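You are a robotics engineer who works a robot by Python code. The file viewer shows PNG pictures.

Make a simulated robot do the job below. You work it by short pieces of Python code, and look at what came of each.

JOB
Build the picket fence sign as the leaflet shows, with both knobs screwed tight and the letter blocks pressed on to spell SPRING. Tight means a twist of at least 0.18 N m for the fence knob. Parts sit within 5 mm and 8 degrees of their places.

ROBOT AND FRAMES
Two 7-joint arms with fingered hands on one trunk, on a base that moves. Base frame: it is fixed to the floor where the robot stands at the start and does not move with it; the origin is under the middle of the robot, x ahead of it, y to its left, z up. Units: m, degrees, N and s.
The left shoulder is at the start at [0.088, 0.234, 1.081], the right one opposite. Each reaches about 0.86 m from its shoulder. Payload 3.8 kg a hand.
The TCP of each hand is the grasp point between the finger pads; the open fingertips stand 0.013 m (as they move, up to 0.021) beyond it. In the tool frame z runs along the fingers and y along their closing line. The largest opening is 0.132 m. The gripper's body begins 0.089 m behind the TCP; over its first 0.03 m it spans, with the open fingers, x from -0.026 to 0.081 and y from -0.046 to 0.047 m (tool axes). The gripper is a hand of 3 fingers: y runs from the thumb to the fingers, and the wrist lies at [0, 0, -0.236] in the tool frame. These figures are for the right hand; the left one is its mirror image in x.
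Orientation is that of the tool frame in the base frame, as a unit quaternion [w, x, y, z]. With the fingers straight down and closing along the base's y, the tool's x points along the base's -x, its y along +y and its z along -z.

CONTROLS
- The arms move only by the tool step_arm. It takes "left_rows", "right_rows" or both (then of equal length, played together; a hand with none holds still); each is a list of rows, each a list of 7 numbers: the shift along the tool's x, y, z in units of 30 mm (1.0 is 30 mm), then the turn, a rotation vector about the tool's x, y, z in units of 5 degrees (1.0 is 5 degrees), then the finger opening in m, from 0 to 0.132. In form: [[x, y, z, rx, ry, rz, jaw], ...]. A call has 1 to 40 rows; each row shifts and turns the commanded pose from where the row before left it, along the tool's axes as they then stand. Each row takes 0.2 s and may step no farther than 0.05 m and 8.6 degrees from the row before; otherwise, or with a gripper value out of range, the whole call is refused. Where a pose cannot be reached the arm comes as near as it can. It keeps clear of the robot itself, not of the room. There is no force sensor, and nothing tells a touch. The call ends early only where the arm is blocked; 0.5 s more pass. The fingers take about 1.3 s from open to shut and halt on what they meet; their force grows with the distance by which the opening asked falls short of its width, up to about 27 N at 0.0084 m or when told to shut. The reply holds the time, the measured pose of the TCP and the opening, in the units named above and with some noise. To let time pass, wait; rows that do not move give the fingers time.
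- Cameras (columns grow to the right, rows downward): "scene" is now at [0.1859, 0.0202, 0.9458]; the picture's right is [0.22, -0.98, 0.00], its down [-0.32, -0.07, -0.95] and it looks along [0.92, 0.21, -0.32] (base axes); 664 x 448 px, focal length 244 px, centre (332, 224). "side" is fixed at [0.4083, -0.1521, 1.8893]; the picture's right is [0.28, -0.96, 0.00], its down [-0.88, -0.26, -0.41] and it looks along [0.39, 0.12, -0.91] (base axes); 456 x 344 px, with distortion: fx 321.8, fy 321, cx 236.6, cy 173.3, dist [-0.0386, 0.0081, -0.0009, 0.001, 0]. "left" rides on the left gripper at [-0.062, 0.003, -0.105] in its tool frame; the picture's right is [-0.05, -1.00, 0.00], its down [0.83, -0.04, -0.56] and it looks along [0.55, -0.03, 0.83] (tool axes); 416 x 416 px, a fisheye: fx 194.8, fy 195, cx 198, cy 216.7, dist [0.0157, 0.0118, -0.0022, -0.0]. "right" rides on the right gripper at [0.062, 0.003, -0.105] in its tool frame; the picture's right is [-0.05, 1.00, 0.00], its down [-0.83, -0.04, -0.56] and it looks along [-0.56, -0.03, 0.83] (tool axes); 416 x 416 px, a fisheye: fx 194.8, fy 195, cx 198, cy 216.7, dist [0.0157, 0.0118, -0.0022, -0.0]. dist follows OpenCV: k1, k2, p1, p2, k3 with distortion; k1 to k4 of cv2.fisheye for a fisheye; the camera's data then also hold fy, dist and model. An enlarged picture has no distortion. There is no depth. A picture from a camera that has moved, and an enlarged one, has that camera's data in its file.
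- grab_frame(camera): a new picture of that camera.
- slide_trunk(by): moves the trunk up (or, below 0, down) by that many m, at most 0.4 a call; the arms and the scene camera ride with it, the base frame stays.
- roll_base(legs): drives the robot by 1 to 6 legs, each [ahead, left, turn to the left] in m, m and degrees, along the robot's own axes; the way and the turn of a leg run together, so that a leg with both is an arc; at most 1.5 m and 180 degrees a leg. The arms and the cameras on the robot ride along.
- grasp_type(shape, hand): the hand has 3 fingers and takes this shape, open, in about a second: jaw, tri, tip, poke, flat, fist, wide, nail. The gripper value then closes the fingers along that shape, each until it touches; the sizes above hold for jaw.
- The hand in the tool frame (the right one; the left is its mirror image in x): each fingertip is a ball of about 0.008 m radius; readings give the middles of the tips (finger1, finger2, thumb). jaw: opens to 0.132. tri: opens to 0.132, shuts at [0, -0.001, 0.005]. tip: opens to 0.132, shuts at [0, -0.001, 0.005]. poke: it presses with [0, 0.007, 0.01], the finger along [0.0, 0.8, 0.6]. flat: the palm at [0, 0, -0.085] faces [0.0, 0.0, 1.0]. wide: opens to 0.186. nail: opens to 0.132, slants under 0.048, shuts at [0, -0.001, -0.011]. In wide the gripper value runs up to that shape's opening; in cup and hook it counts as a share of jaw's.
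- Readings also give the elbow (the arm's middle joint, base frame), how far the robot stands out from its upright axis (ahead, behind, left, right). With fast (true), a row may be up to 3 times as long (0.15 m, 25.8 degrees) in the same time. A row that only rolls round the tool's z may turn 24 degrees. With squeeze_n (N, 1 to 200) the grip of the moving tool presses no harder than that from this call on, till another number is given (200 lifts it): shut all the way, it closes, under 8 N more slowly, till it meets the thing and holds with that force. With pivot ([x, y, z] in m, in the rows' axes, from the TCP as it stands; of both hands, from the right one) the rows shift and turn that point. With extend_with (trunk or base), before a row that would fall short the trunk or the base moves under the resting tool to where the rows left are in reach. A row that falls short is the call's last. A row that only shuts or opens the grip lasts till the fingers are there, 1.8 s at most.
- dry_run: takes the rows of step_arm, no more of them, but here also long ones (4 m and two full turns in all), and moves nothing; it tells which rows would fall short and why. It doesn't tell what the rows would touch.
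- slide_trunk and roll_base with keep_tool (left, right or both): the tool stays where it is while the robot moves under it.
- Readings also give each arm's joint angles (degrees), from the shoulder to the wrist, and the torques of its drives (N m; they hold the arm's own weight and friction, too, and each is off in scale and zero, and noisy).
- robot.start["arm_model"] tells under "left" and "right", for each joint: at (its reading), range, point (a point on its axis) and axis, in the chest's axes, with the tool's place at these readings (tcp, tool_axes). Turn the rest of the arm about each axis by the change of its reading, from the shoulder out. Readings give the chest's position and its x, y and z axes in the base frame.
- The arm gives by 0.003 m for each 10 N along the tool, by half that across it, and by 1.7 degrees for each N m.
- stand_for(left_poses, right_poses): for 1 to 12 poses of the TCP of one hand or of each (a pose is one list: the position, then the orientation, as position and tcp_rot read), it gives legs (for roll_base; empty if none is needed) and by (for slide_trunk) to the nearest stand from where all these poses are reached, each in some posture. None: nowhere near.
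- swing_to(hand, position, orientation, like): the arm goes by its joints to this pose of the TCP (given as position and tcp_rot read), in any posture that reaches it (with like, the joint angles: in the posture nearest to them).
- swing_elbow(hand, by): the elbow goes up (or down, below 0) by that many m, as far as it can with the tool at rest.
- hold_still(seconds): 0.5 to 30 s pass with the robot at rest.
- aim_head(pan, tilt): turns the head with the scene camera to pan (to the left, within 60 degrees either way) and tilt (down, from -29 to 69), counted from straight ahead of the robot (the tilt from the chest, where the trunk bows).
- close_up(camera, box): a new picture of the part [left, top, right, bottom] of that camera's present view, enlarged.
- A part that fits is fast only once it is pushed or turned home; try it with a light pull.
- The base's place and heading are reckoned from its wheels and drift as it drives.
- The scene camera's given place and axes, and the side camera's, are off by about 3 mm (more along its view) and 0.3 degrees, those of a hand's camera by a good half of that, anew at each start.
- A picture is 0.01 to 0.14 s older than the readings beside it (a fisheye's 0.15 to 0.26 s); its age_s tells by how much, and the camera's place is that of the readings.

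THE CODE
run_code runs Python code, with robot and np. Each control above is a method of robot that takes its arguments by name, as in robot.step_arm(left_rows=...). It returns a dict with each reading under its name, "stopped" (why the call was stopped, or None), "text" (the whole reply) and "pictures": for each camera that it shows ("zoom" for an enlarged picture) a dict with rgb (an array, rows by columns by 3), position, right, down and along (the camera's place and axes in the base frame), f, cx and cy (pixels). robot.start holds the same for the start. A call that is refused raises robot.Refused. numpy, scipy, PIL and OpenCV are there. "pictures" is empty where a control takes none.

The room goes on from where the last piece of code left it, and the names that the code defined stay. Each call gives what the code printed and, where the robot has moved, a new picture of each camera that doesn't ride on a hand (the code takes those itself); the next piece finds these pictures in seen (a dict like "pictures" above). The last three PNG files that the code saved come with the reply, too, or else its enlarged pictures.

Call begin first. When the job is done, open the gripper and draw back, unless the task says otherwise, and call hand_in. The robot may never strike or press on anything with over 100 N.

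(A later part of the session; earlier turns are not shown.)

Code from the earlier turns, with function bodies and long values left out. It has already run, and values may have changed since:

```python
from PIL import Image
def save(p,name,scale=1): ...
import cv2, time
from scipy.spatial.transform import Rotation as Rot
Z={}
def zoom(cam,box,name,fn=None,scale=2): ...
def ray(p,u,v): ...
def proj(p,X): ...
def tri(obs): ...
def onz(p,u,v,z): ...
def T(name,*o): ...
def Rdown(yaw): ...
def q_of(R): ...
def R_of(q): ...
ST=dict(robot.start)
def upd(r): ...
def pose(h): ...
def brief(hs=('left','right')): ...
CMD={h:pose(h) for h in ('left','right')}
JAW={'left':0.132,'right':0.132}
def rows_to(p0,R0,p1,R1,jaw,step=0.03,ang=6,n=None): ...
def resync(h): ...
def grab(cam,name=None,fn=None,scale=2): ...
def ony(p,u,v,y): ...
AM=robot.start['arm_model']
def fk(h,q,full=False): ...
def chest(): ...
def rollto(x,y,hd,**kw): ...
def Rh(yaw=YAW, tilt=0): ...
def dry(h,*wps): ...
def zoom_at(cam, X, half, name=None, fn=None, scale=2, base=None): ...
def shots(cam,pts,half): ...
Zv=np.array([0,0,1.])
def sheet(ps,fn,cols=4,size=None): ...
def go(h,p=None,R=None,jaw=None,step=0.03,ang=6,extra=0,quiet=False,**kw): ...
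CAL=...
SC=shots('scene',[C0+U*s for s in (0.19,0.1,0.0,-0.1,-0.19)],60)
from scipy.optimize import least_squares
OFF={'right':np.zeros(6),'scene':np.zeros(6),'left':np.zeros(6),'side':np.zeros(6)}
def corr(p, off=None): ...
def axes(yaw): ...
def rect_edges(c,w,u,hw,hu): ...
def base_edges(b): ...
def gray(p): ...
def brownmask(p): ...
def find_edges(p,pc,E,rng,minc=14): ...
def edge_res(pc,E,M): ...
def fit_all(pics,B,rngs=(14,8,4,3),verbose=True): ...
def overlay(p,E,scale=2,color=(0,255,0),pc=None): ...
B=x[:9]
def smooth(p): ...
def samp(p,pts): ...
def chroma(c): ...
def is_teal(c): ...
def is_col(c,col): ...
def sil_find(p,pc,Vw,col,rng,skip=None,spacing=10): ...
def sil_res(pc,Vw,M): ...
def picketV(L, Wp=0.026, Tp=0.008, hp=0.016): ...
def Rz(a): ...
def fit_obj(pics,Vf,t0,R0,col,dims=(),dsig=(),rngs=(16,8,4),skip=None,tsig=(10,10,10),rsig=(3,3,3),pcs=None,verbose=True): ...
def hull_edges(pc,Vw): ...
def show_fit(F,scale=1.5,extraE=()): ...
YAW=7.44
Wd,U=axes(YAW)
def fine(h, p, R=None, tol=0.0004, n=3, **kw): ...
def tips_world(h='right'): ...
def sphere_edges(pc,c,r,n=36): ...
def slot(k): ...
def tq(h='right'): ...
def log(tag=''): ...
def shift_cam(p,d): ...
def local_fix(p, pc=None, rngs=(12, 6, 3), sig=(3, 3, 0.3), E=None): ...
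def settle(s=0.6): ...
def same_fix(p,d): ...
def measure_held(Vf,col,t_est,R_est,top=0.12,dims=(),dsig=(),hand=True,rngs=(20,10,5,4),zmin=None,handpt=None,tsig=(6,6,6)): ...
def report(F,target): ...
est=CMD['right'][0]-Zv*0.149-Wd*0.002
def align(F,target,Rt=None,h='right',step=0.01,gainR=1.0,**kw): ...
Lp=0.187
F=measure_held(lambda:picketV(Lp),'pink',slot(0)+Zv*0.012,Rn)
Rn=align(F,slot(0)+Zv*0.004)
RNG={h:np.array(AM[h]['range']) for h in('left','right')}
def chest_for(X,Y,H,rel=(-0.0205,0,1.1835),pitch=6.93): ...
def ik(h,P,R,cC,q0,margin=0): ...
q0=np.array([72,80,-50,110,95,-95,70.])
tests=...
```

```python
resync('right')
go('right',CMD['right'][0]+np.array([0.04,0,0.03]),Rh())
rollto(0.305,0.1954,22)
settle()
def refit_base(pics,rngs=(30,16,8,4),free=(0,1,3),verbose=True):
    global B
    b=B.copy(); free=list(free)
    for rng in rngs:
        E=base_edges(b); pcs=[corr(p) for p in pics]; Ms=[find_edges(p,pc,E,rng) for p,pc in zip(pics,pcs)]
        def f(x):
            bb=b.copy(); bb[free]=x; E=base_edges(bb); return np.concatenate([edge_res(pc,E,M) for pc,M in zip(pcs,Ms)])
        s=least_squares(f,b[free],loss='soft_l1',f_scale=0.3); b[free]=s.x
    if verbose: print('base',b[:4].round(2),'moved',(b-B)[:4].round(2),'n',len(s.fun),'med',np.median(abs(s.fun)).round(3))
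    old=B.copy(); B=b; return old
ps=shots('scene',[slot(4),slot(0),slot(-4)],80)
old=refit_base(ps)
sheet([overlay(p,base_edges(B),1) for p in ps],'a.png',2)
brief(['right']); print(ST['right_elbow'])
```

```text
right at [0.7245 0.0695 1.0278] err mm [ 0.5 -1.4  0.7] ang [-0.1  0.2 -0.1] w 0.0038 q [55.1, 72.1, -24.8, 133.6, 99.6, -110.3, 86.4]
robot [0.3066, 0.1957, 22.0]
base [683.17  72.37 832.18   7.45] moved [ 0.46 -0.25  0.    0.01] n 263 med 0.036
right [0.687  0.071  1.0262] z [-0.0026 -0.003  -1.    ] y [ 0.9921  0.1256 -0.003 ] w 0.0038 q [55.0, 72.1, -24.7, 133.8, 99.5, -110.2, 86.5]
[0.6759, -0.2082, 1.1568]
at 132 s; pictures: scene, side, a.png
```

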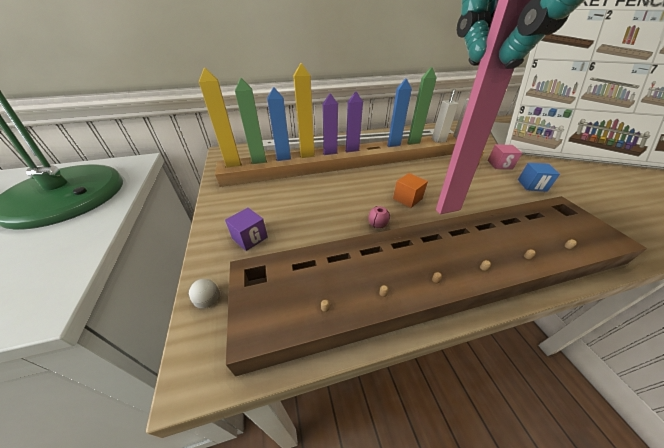

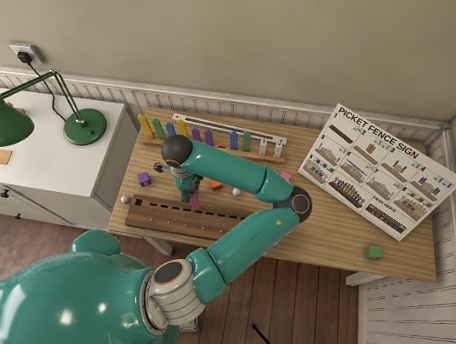

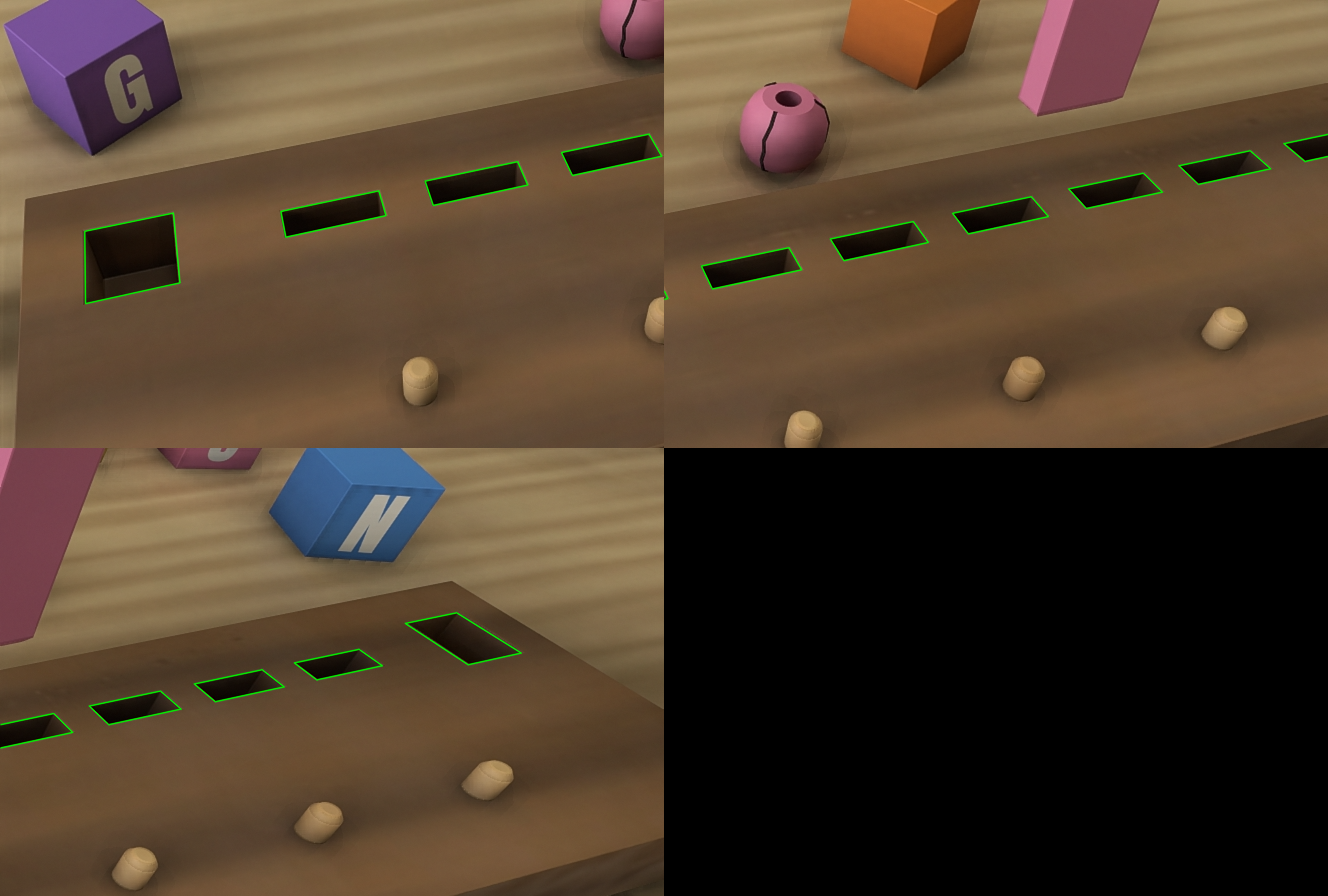

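```python
r=upd(robot.swing_elbow(hand='right',by=0.09)); brief(['right']); print(ST['right_elbow'])
# make 'fell short' visible from the reply's text
_go=go
def go(h,*a,**k):
    r=_go(h,*a,**k)
    if 'out of reach' in r['text']:
        print([l for l in r['text'].split('\n') if 'reach' in l]); resync(h); raise RuntimeError('out of reach')
    return r
go('right',slot(0)+Zv*0.165+Wd*0.0,Rh())
est=CMD['right'][0]-Zv*0.146-Wd*0.009
F=measure_held(lambda:picketV(Lp),'pink',est,Rz(YAW)@Rot.from_euler('y',3.8,degrees=True).as_matrix()); report(F,slot(0))
Rn=align(F,slot(0)+Zv*0.010)
F=measure_held(lambda:picketV(Lp),'pink',slot(0)+Zv*0.010,Rn); report(F,slot(0))
Rn=align(F,slot(0)+Zv*0.004)
F=measure_held(lambda:picketV(Lp),'pink',slot(0)+Zv*0.004,Rn); report(F,slot(0))
settle(2)
F=measure_held(lambda:picketV(Lp),'pink',slot(0)+Zv*0.004,Rn); report(F,slot(0))
print(ST['right_joint angles'],ST['right_fingertips'])
sheet(show_fit(F,1.0),'a.png',2)
```

```text
right [0.6863 0.0709 1.0287] z [-0.0026 -0.003  -1.    ] y [ 0.9917  0.1284 -0.003 ] w 0.0037 q [74.1, 85.4, -50.6, 134.7, 104.0, -93.1, 83.0]
[0.6622, -0.2246, 1.2437]
right at [0.6825 0.0708 0.999 ] err mm [-0.7 -1.6  1.8] ang [ 0.  -0.2  0.1] w 0.0037 q [70.3, 84.5, -52.4, 137.0, 98.8, -90.1, 84.2]
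[('scene', array([-0.1, -0. , -0.1]), 79, 0.03), ('hand', array([ 0.5, -0.1,  0.4]), 44, 0.06)]
fit d [-0.73  0.17  0.64  0.19 -0.34  1.03] n/med [(41, 0.03), (57, 0.06), (31, 0.07)]
foot - slot (w,u,z) mm [-9.71  0.27 19.64] lean about (w,u,z) deg [0.11 3.44 1.02]
[('scene', array([-0.1, -0.1, -0.1]), 82, 0.04), ('hand', array([0.1, 0.2, 0.2]), 34, 0.05)]
fit d [-0.25  0.97 -0.16  0.04  0.1   0.3 ] n/med [(43, 0.02), (57, 0.07), (30, 0.08)]
foot - slot (w,u,z) mm [-0.12  1.    9.84] lean about (w,u,z) deg [0.05 0.09 0.3 ]
[('scene', array([-0. , -0.1, -0.2]), 75, 0.03), ('hand', array([ 0.4, -0.2,  0.7]), 34, 0.04)]
fit d [-0.47 -0.38  0.06  0.11  0.23 -0.21] n/med [(45, 0.06), (54, 0.08), (31, 0.07)]
foot - slot (w,u,z) mm [-0.52 -0.32  4.06] lean about (w,u,z) deg [ 0.14  0.21 -0.21]
[('scene', array([-0. , -0.1, -0.2]), 75, 0.03), ('hand', array([ 0.4, -0.3,  0.8]), 34, 0.05)]
fit d [-0.38 -0.4   0.02  0.11  0.23 -0.22] n/med [(45, 0.05), (54, 0.08), (31, 0.08)]
foot - slot (w,u,z) mm [-0.43 -0.35  4.02] lean about (w,u,z) deg [ 0.14  0.21 -0.22]
[68.4, 84.6, -53.4, 140.1, 92.9, -88.2, 88.0] [[0.0117, 0.009, 0.0045], [-0.0118, 0.0087, 0.0049], [0.0002, -0.0099, 0.0028]]
at 140 s; pictures: scene, side, a.png
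```

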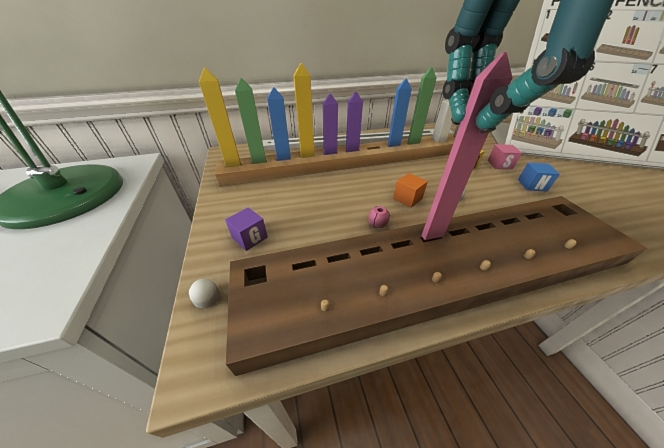

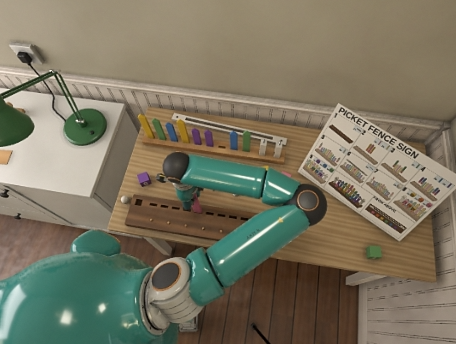

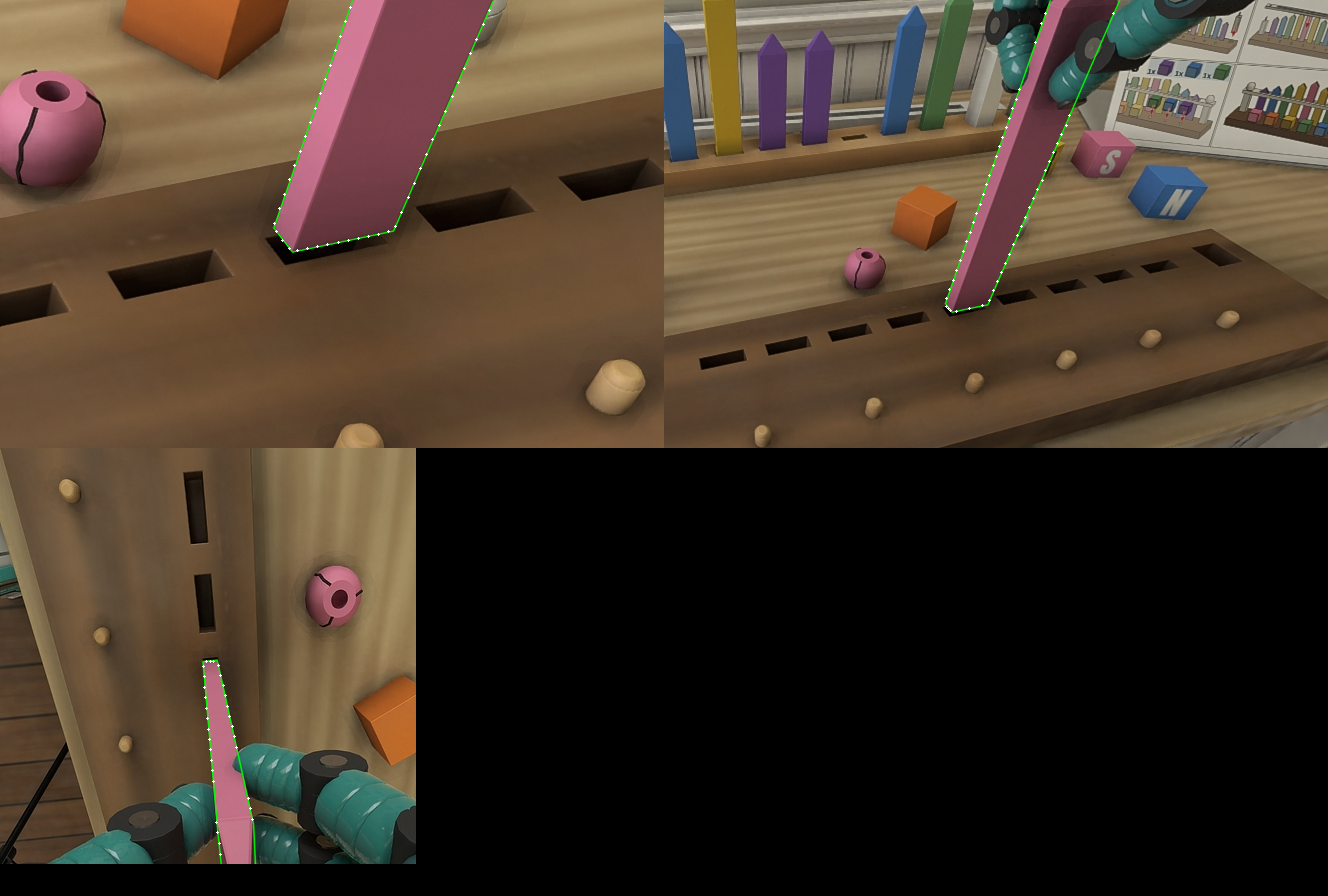

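```python
def jac(h='right'):
    q=np.array(ST[h+'_joint angles']); c,C=chest(); p0,R0=fk(h,q); J=np.zeros((6,7))
    for i in range(7):
        q2=q.copy(); q2[i]+=0.1; p,R=fk(h,q2)
        J[:3,i]=C@(p-p0)/np.radians(0.1); J[3:,i]=C@Rot.from_matrix(R@R0.T).as_rotvec()/np.radians(0.1)
    return J
def tq_avg(n=4,h='right'):
    t=[]
    for i in range(n): upd(robot.step_arm(**{h+'_rows':[[0,0,0,0,0,0,JAW[h]]]})); t.append(tq(h))
    return np.mean(t,0)
TSIG=np.array([0.35,0.25,0.22,0.25,0.06,0.06,0.04])
def force(t,t0,h='right'):
    # force that the hand puts on the room, from the change of the torques
    J=jac(h)[:3]; return np.linalg.lstsq(J.T/TSIG[:,None],(t-t0)/TSIG,rcond=None)[0].round(1)
align(F,slot(0)+Zv*0.0015,gainR=0)
F=measure_held(lambda:picketV(Lp),'pink',slot(0)+Zv*0.0015,Rn,rngs=(8,4,4)); report(F,slot(0))
t0=tq_avg()
e=slot(0)-F['t']; e[2]=0
go('right',CMD['right'][0]+e*0.7-Zv*0.005,step=0.002); settle()
print('force',force(tq_avg(),t0))
F=measure_held(lambda:picketV(Lp),'pink',slot(0)-Zv*0.0035,Rn,rngs=(8,4,4)); report(F,slot(0))
sheet(show_fit(F,1.0),'a.png',2)
```

```text
[('scene', array([-0. , -0.1, -0.2]), 74, 0.03), ('hand', array([-1.1,  0.2,  0. ]), 32, 0.05)]
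fit d [-0.09  0.37 -0.1   0.1  -0.03 -0.16] n/med [(45, 0.04), (53, 0.08), (30, 0.07)]
foot - slot (w,u,z) mm [-0.04  0.38  1.4 ] lean about (w,u,z) deg [ 0.1  -0.04 -0.16]
right at [0.6833 0.0715 0.975 ] err mm [-1.3 -0.2  0.5] ang [ 0.2 -0.1  0. ] w 0.0038 q [68.4, 84.6, -55.6, 140.0, 91.4, -86.8, 88.0]
force [-0.1 -0.1  0.2]
[('scene', array([-0. , -0.1, -0.1]), 67, 0.03), ('hand', array([-0.9,  1. ,  0.5]), 32, 0.05)]
fit d [ 0.29 -0.38 -1.35  0.17  0.03 -0.24] n/med [(32, 0.06), (48, 0.06), (29, 0.07)]
foot - slot (w,u,z) mm [ 0.24 -0.42 -4.85] lean about (w,u,z) deg [ 0.17  0.   -0.24]
at 146 s; pictures: scene, side, a.png
```

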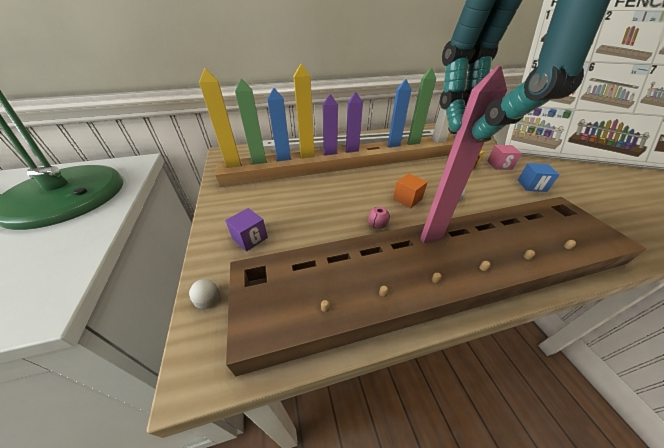

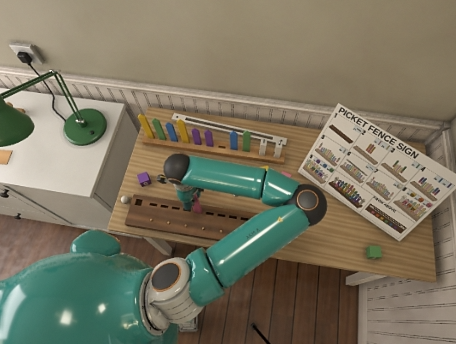

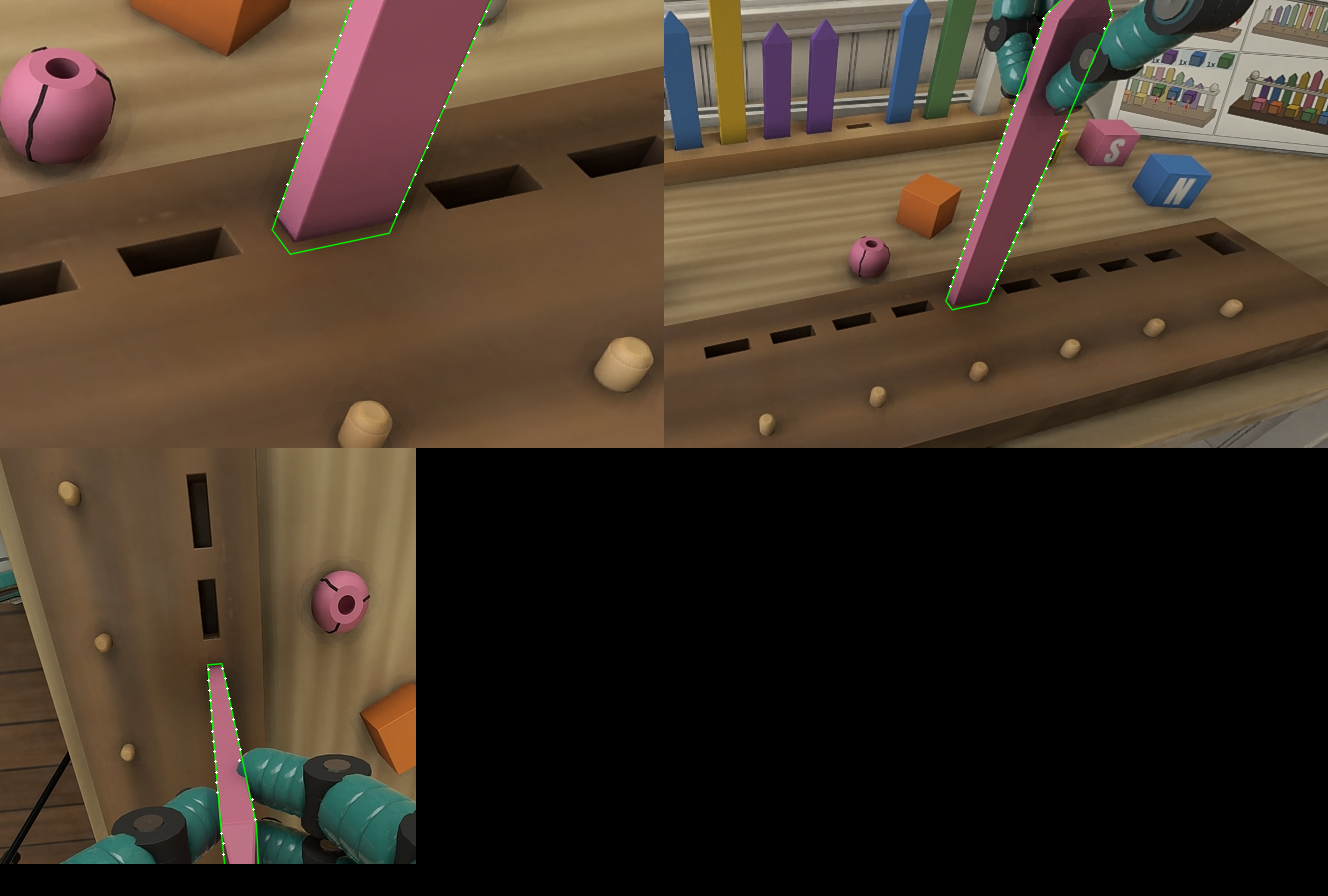

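```python
d=3.6
for i in range(9):
    go('right',CMD['right'][0]-Zv*0.003,step=0.002,quiet=True,extra=1); d+=3
    f=force(tq_avg(3),t0); print('depth cmd',d,'force',f,'meas-cmd',((pose('right')[0]-CMD['right'][0])*1000).round(1))
    if f[2]<-12: break
F=measure_held(lambda:picketV(Lp),'pink',slot(0)-Zv*0.02,Rn,rngs=(20,8,4,4)); report(F,slot(0))
sheet(show_fit(F,1.0),'a.png',2)
```

```text
depth cmd 6.6 force [-0.2 -0.2  0.6] meas-cmd [-0.8 -2.1  1.5]
depth cmd 9.6 force [-0.2 -0.2 -0.3] meas-cmd [-1.6 -0.6  1.3]
depth cmd 12.6 force [-0.3 -0.1  0.6] meas-cmd [-0.2 -0.8  2.2]
depth cmd 15.6 force [-0.1 -0.3  0.6] meas-cmd [-0.4 -0.3  2.4]
depth cmd 18.6 force [-0.2 -0.1  1.6] meas-cmd [-0.1  0.   1.6]
depth cmd 21.6 force [-0.2 -0.4 -2. ] meas-cmd [-1.3  0.3  1.8]
depth cmd 24.6 force [-0.1  0.6 -9.4] meas-cmd [-0.7 -0.1  4.4]
depth cmd 27.6 force [ -0.3   1.3 -15.2] meas-cmd [0.5 0.6 7.5]
[('scene', array([-0. , -0.1, -0.2]), 66, 0.03), ('hand', array([0.4, 0.3, 0.7]), 32, 0.06)]
fit d [ 0.25 -0.22 -1.49 -0.14  0.13 -0.1 ] n/med [(26, 0.06), (44, 0.06), (25, 0.05)]
foot - slot (w,u,z) mm [  0.22  -0.25 -21.49] lean about (w,u,z) deg [-0.13  0.14 -0.1 ]
at 160 s; pictures: scene, side, a.png
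```

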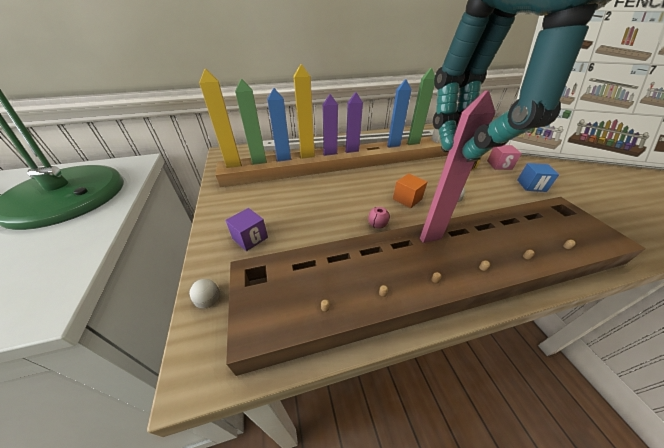

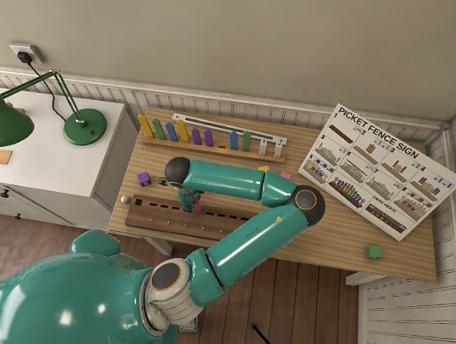

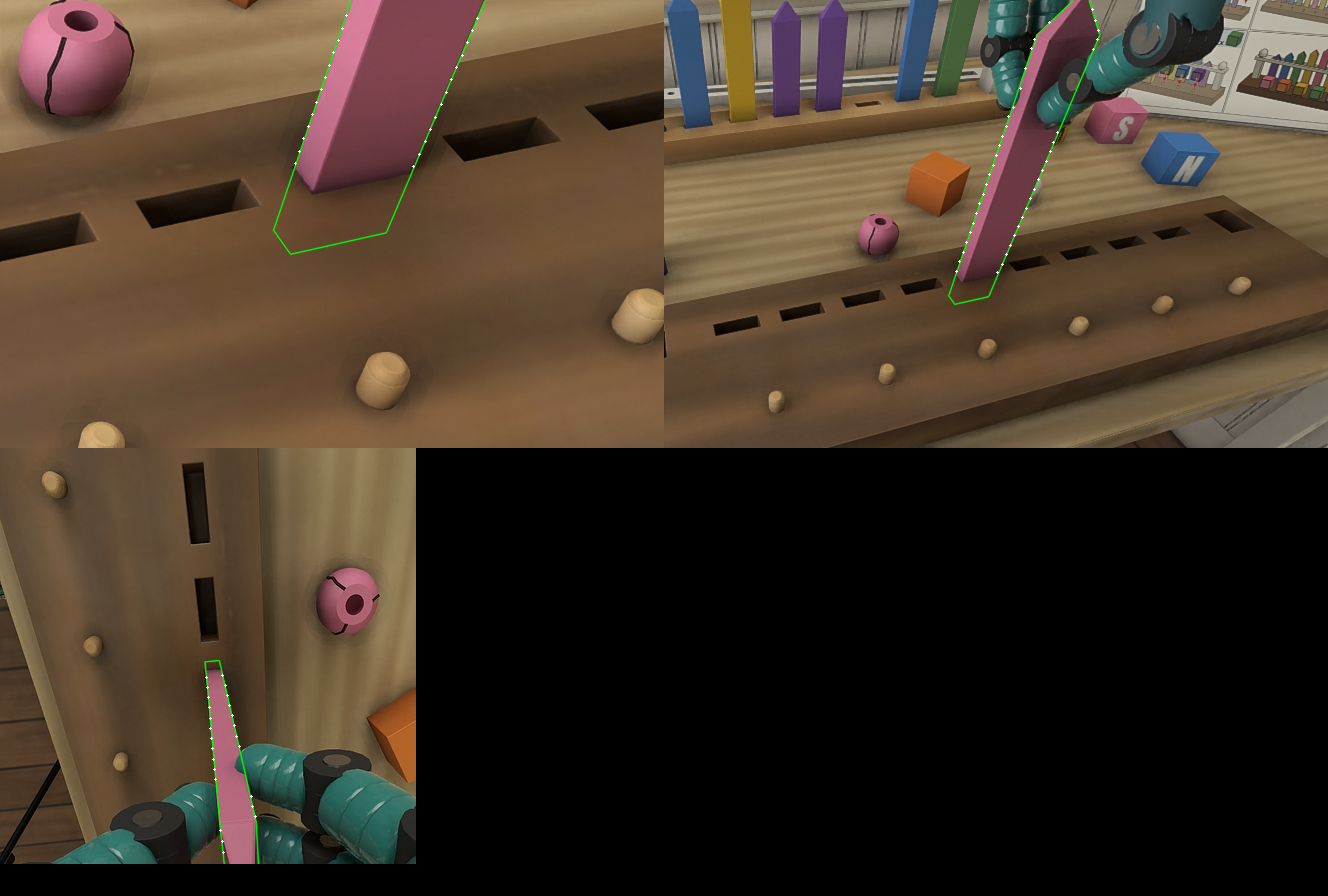

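```python
pc=corr(dict(Z['r1z'],cam='right'))
top=onz(pc,329/2.5,24.5/2.5,B[2]/1000); o,dv=ray(pc,344/2.5,96/2.5); s=((top-o)@U)/(dv@U); print('slot depth',(top-(o+dv*s))[2])
for dz in (0.0076,0.002):
    go('right',CMD['right'][0]+Zv*dz,step=0.002,quiet=True,extra=1); print('force',force(tq_avg(3),t0),'meas-cmd',((pose('right')[0]-CMD['right'][0])*1000).round(1))
F=measure_held(lambda:picketV(Lp),'pink',slot(0)-Zv*0.02,Rn,rngs=(20,8,4,4)); report(F,slot(0))
go('right',CMD['right'][0]-Zv*0.007,step=0.002,quiet=True,extra=1); print('force',force(tq_avg(3),t0))
go('right',CMD['right'][0]+Zv*0.004,step=0.002,quiet=True,extra=1)
go('right',jaw=0.04,extra=1)
go('right',CMD['right'][0]+Zv*0.07,Rh(),step=0.02)
F=measure_held(lambda:picketV(Lp),'pink',slot(0)-Zv*0.02,Rn,rngs=(20,8,4,4),top=0.2); report(F,slot(0))
sheet(show_fit(F,1.0),'a.png',2)
```

```text
slot depth 0.023043665050377915
force [-0.1  0.   0.1] meas-cmd [-2.   0.4  0.4]
force [-0.2 -0.2  0.3] meas-cmd [-0.8  0.5  1.4]
[('scene', array([-0. , -0.1, -0.2]), 67, 0.03), ('hand', array([-0.9, -1.1,  0.5]), 33, 0.07)]
fit d [-0.03 -0.48  1.13 -0.02  0.08 -0.27] n/med [(25, 0.04), (43, 0.08), (28, 0.05)]
foot - slot (w,u,z) mm [ -0.09  -0.47 -18.87] lean about (w,u,z) deg [-0.01  0.08 -0.27]
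force [-0.5  0.5 -8.7]
right at [0.6832 0.0713 0.9592] err mm [-1.4 -0.4  2.1] ang [ 0.2 -0.1  0.1] w 0.0405 q [66.2, 83.5, -56.8, 140.0, 88.0, -85.8, 88.4]
right at [0.683  0.0716 1.0285] err mm [-1.6 -0.1  1.4] ang [ 0.1 -0.2 -0.1] w 0.0404 q [74.1, 85.5, -50.8, 135.9, 103.8, -92.6, 84.0]
[('scene', array([ 0. , -0.2, -0.2]), 69, 0.03), ('hand', array([-1.7, -0.3, -0.2]), 50, 0.04)]
fit d [ 0.16 -0.31 -1.56  0.21 -0.06  0.24] n/med [(26, 0.05), (59, 0.06), (29, 0.09)]
foot - slot (w,u,z) mm [  0.11  -0.33 -21.56] lean about (w,u,z) deg [ 0.2  -0.08  0.24]
at 170 s; pictures: scene, side, a.png
```

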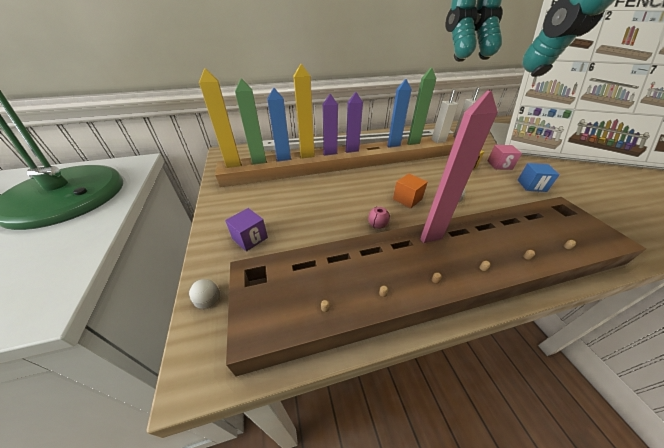

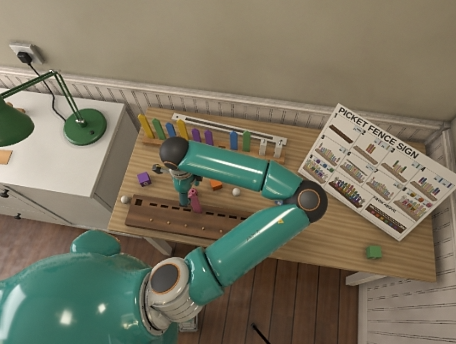

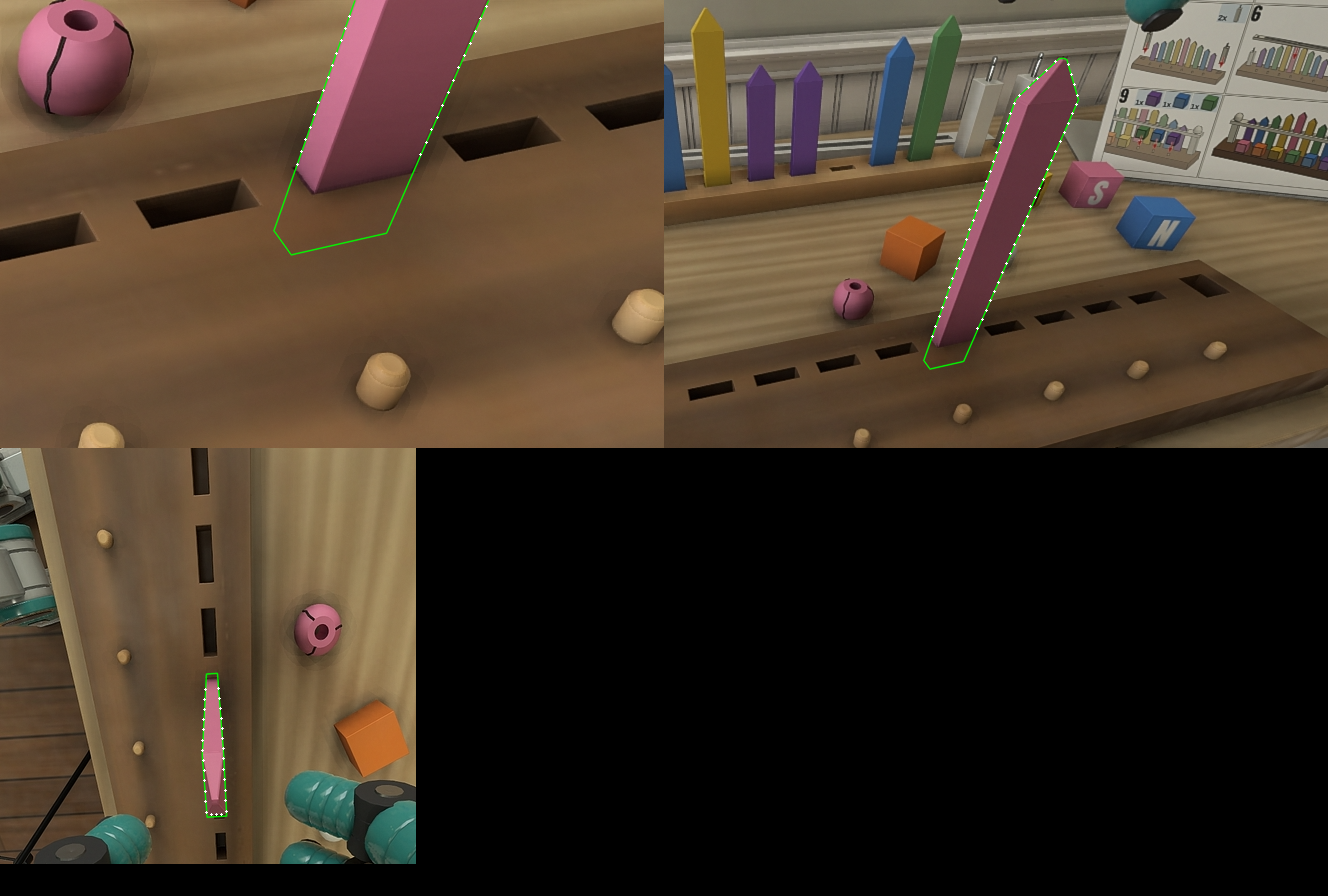

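```python
TP=[]
for P_,R_,j in [([0.78,0.15,0.93],Rh(),0.03),([0.74,0.22,0.90],Rh(YAW+60),0.05),([0.86,0.02,0.96],Rh(YAW+90),0.04),([0.78,-0.05,0.92],Rh(YAW+120),0.06),([0.84,0.2,0.95],Rh(YAW+40),0.02)]:
    if not TP: go('right',[0.78,0.12,1.03],quiet=True)
    go('right',P_,R_,jaw=j,quiet=True,ang=8); settle(0.8)
    tl=np.array(ST['right_fingertips']); tl=0.5*tl+0.5*np.array([[0.012,tl[:2,1].mean(),0.005],[-0.012,tl[:2,1].mean(),0.005],[0,tl[2,1],0.004]])
    P,R=pose('right'); Pc=CMD['right'][0]
    hp=shots('right',[P],80)[0]; sp=shots('scene',[P],60)[0]
    TP.append((hp,sp,tl,P,R))
def tip_obs(p,pc,centres,dirs,rng=14):
    out=[]
    for k,(c,dr) in enumerate(zip(centres,dirs)):
        d=c-pc['position']; D=np.linalg.norm(d); d/=D
        a=dr-d*(dr@d)
        if np.linalg.norm(a)<0.45: continue
        a/=np.linalg.norm(a); b=np.cross(d,a); cu=proj(pc,c)[0]
        for t in np.radians(np.linspace(-75,75,21)):
            m=proj(pc,c+0.008*(a*np.cos(t)+b*np.sin(t)))[0]; n=(m-cu)/np.linalg.norm(m-cu)
            s=np.arange(-rng,rng,0.25); pts=m+s[:,None]*n
            if pts.min()<1 or pts[:,0].max()>p['rgb'].shape[1]-1 or pts[:,1].max()>p['rgb'].shape[0]-1: continue
            col=samp(p,pts); ins=(col[:,1]-col[:,0])>0
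            if not ins[:8].all() or ins[-8:].any() or col[-8:].sum(1).min()<150: continue
            q=np.where(ins)[0].max()
            if col[min(q+10,len(s)-1)].sum()<150: continue
            out.append((k,*(m+n*s[q])))
    return np.array(out).reshape(-1,3)
def tip_res(pc,centres,M):
    r=[]
    for k,u,v in M:
        o,d=ray(pc,u,v); x=centres[int(k)]-o; r.append((np.linalg.norm(x-d*(x@d))-0.008)*1000)
    return np.array(r)
def nominal_hand(p,P,R):
    # hand camera pose from the TCP's pose and the nominal mount, free of the picture's own reading noise
    q=dict(p); q['position']=P+R@np.array([0.062,0.003,-0.105])
    ax=np.array([[-0.0522,0.9986,0],[-0.8308,-0.0434,-0.5547],[-0.554,-0.0291,0.832]])
    q['right'],q['down'],q['along']=R@ax[0],R@ax[1],R@ax[2]; return q
OBS=[]; ims=[]
for hp,sp,tl,P,R in TP:
    C_=tl@R.T+P; dirs=[R@np.array([0,-0.8,0.6])]*2+[R@np.array([0,0.8,0.6])]
    for p in (nominal_hand(hp,P,R),sp):
        pc=corr(p); M=tip_obs(p,pc,C_,dirs,rng=14 if p['cam']=='right' else 10); OBS.append((p,C_,M))
        im=np.array(overlay(p,sum([sphere_edges(pc,c,0.008) for c in C_],[]),1))
        for m in M: cv2.circle(im,(int(m[1]),int(m[2])),1,(255,0,0),-1)
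        ims.append(Image.fromarray(im)); print(p['cam'],len(M),tip_res(pc,C_,M).mean() if len(M) else None)
sheet(ims[0::2],'a.png',3); sheet(ims[1::2],'b.png',2)
```

```text
right 61 0.3215072156213926
scene 20 -0.5158527530716449
right 63 0.5339247392376367
scene 22 -0.8365464126776275
right 50 0.5043965696771594
scene 20 0.5055523658034506
right 47 0.4957511932660567
scene 2 1.616638110934567
right 62 0.5464227584543763
scene 35 -0.6256600257088301
at 185 s; pictures: scene, side, a.png, b.png
```

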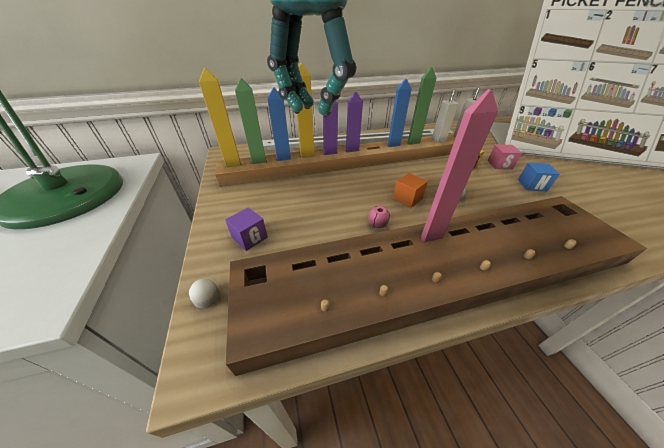

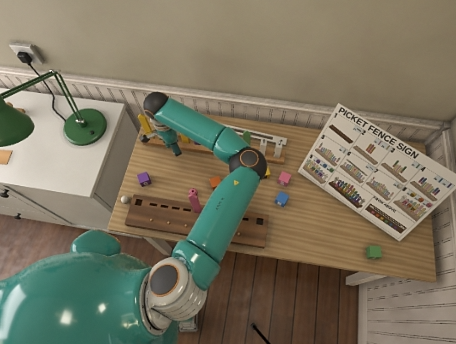

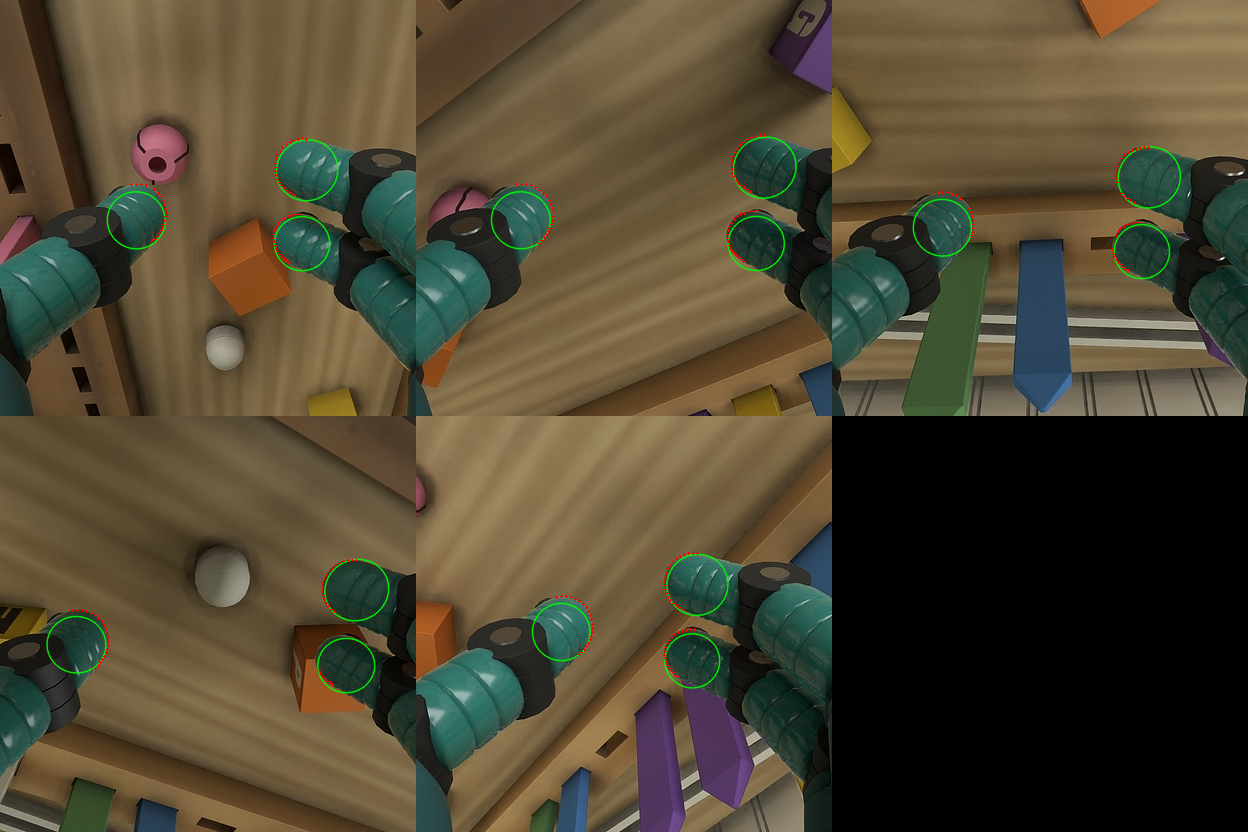

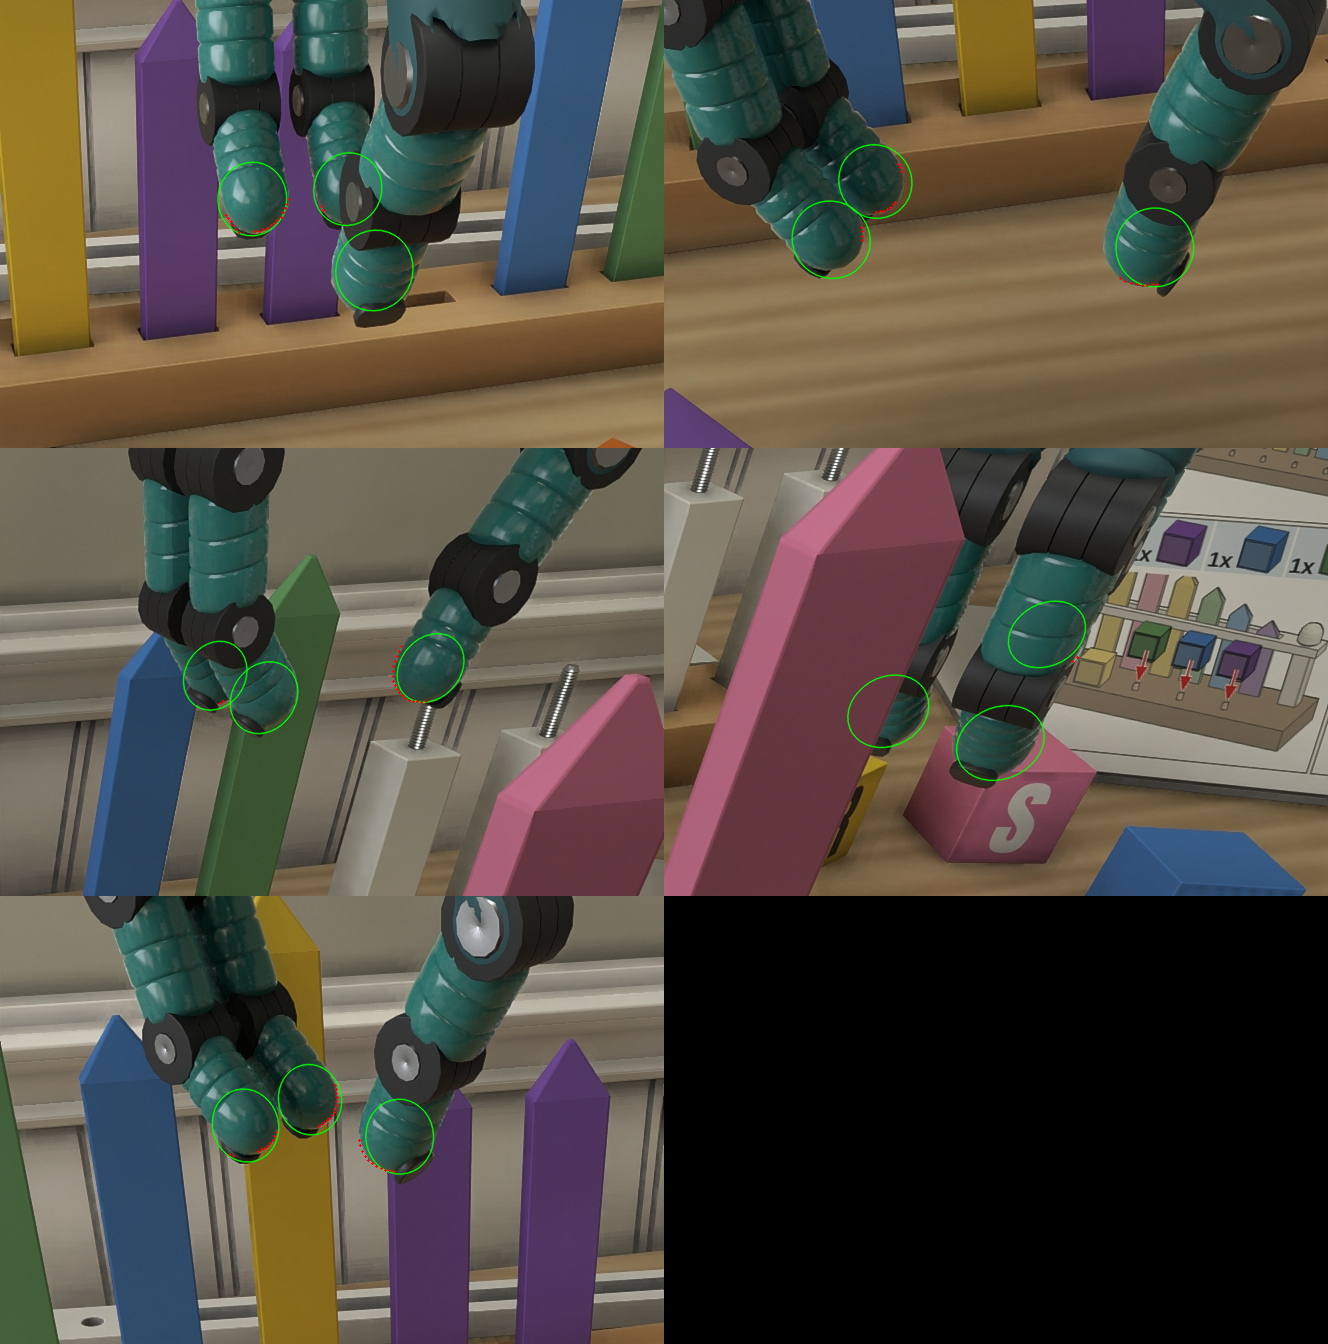

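```python
pics=CAL+SC; grp=[i//3 for i in range(len(CAL))]+[-1]*len(SC); ng=max(grp)+1
x=np.r_[old,OFF['right'],OFF['scene'],np.zeros(ng*6),np.zeros(len(TP)*3),0]
def pcs_of(x):
    out=[]
    for p,g in zip(pics,grp):
        o=x[9:15]+x[21+g*6:27+g*6] if g>=0 else x[15:21]
        out.append(corr(p,o))
    return out
for rng in (10,6,3):
    E=base_edges(x[:9]); Ms=[find_edges(p,pc,E,rng) for p,pc in zip(pics,pcs_of(x))]
    def f(x):
        E=base_edges(x[:9]); r=[edge_res(pc,E,M)/0.15*0.3 for pc,M in zip(pcs_of(x),Ms)]
        tn=x[21+ng*6:-1].reshape(-1,3)
        for i,(p,C_,M) in enumerate(OBS):
            if len(M)<10: continue
            if p['cam']=='right': r.append((tip_res(corr(p,x[9:15]),C_,M)-x[-1])*0.5)
            else: r.append((tip_res(corr(p,x[15:21]),C_+tn[i//2]/1000,M)-x[-1])*0.5)
        r+=[x[9:12]/1.8,x[12:15]/0.18,x[15:18]/3,x[18:21]/0.3,x[21:21+ng*6]/np.tile([.7,.7,.7,.08,.08,.08],ng),tn.ravel()/0.8]
        return np.concatenate(r)
    s=least_squares(f,x,loss='soft_l1',f_scale=1.0); x=s.x
    print(x[:21].round(2),x[-1].round(2),np.median(abs(s.fun)).round(3))
print(x[21:21+ng*6].reshape(-1,6).round(2))
OFF['right']=x[9:15].copy(); OFF['scene']=x[15:21].copy(); B=x[:9].copy()
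settle(); ps=shots('scene',[slot(4),slot(0),slot(-4)],80); refit_base(ps,rngs=(16,8,4),free=(0,1,2,3))
```

```text
[682.6   72.24 833.69   7.49  39.7   26.75   8.78 211.46  22.84  -1.59  -1.25   0.75  -0.13   0.03   0.08   0.29   0.07   2.49  -0.41   0.02  -0.23] 0.28 0.082
[682.61  72.23 833.69   7.49  39.7   26.75   8.78 211.45  22.83  -1.6   -1.26   0.74  -0.13   0.04   0.08   0.29   0.04   2.48  -0.41   0.02  -0.23] 0.28 0.082
[682.61  72.22 833.72   7.49  39.7   26.74   8.78 211.43  22.83  -1.61  -1.28   0.73  -0.14   0.04   0.08   0.31   0.01   2.5   -0.41   0.02  -0.23] 0.28 0.082
[[ 0.37 -0.52  0.4   0.03  0.03 -0.01]
 [ 0.02 -0.5   0.3   0.03 -0.01  0.01]
 [ 0.02  0.84 -0.4  -0.05 -0.    0.  ]
 [-0.4   0.22  0.07 -0.02  0.01 -0.07]
 [-0.38 -2.06  0.01  0.03 -0.02 -0.  ]
 [ 0.36 -0.46 -0.15  0.03 -0.    0.02]
 [-0.3   0.28  0.17 -0.02 -0.03  0.02]
 [ 0.27 -0.12  0.32 -0.03  0.03  0.07]
 [ 0.03 -0.08 -0.01  0.    0.   -0.  ]]
base [682.86  72.09 833.78   7.49] moved [ 0.25 -0.14  0.06  0.  ] n 254 med 0.057
at 186 s; pictures: scene, side, 474_zoom.png, 475_zoom.png, 476_zoom.png
```

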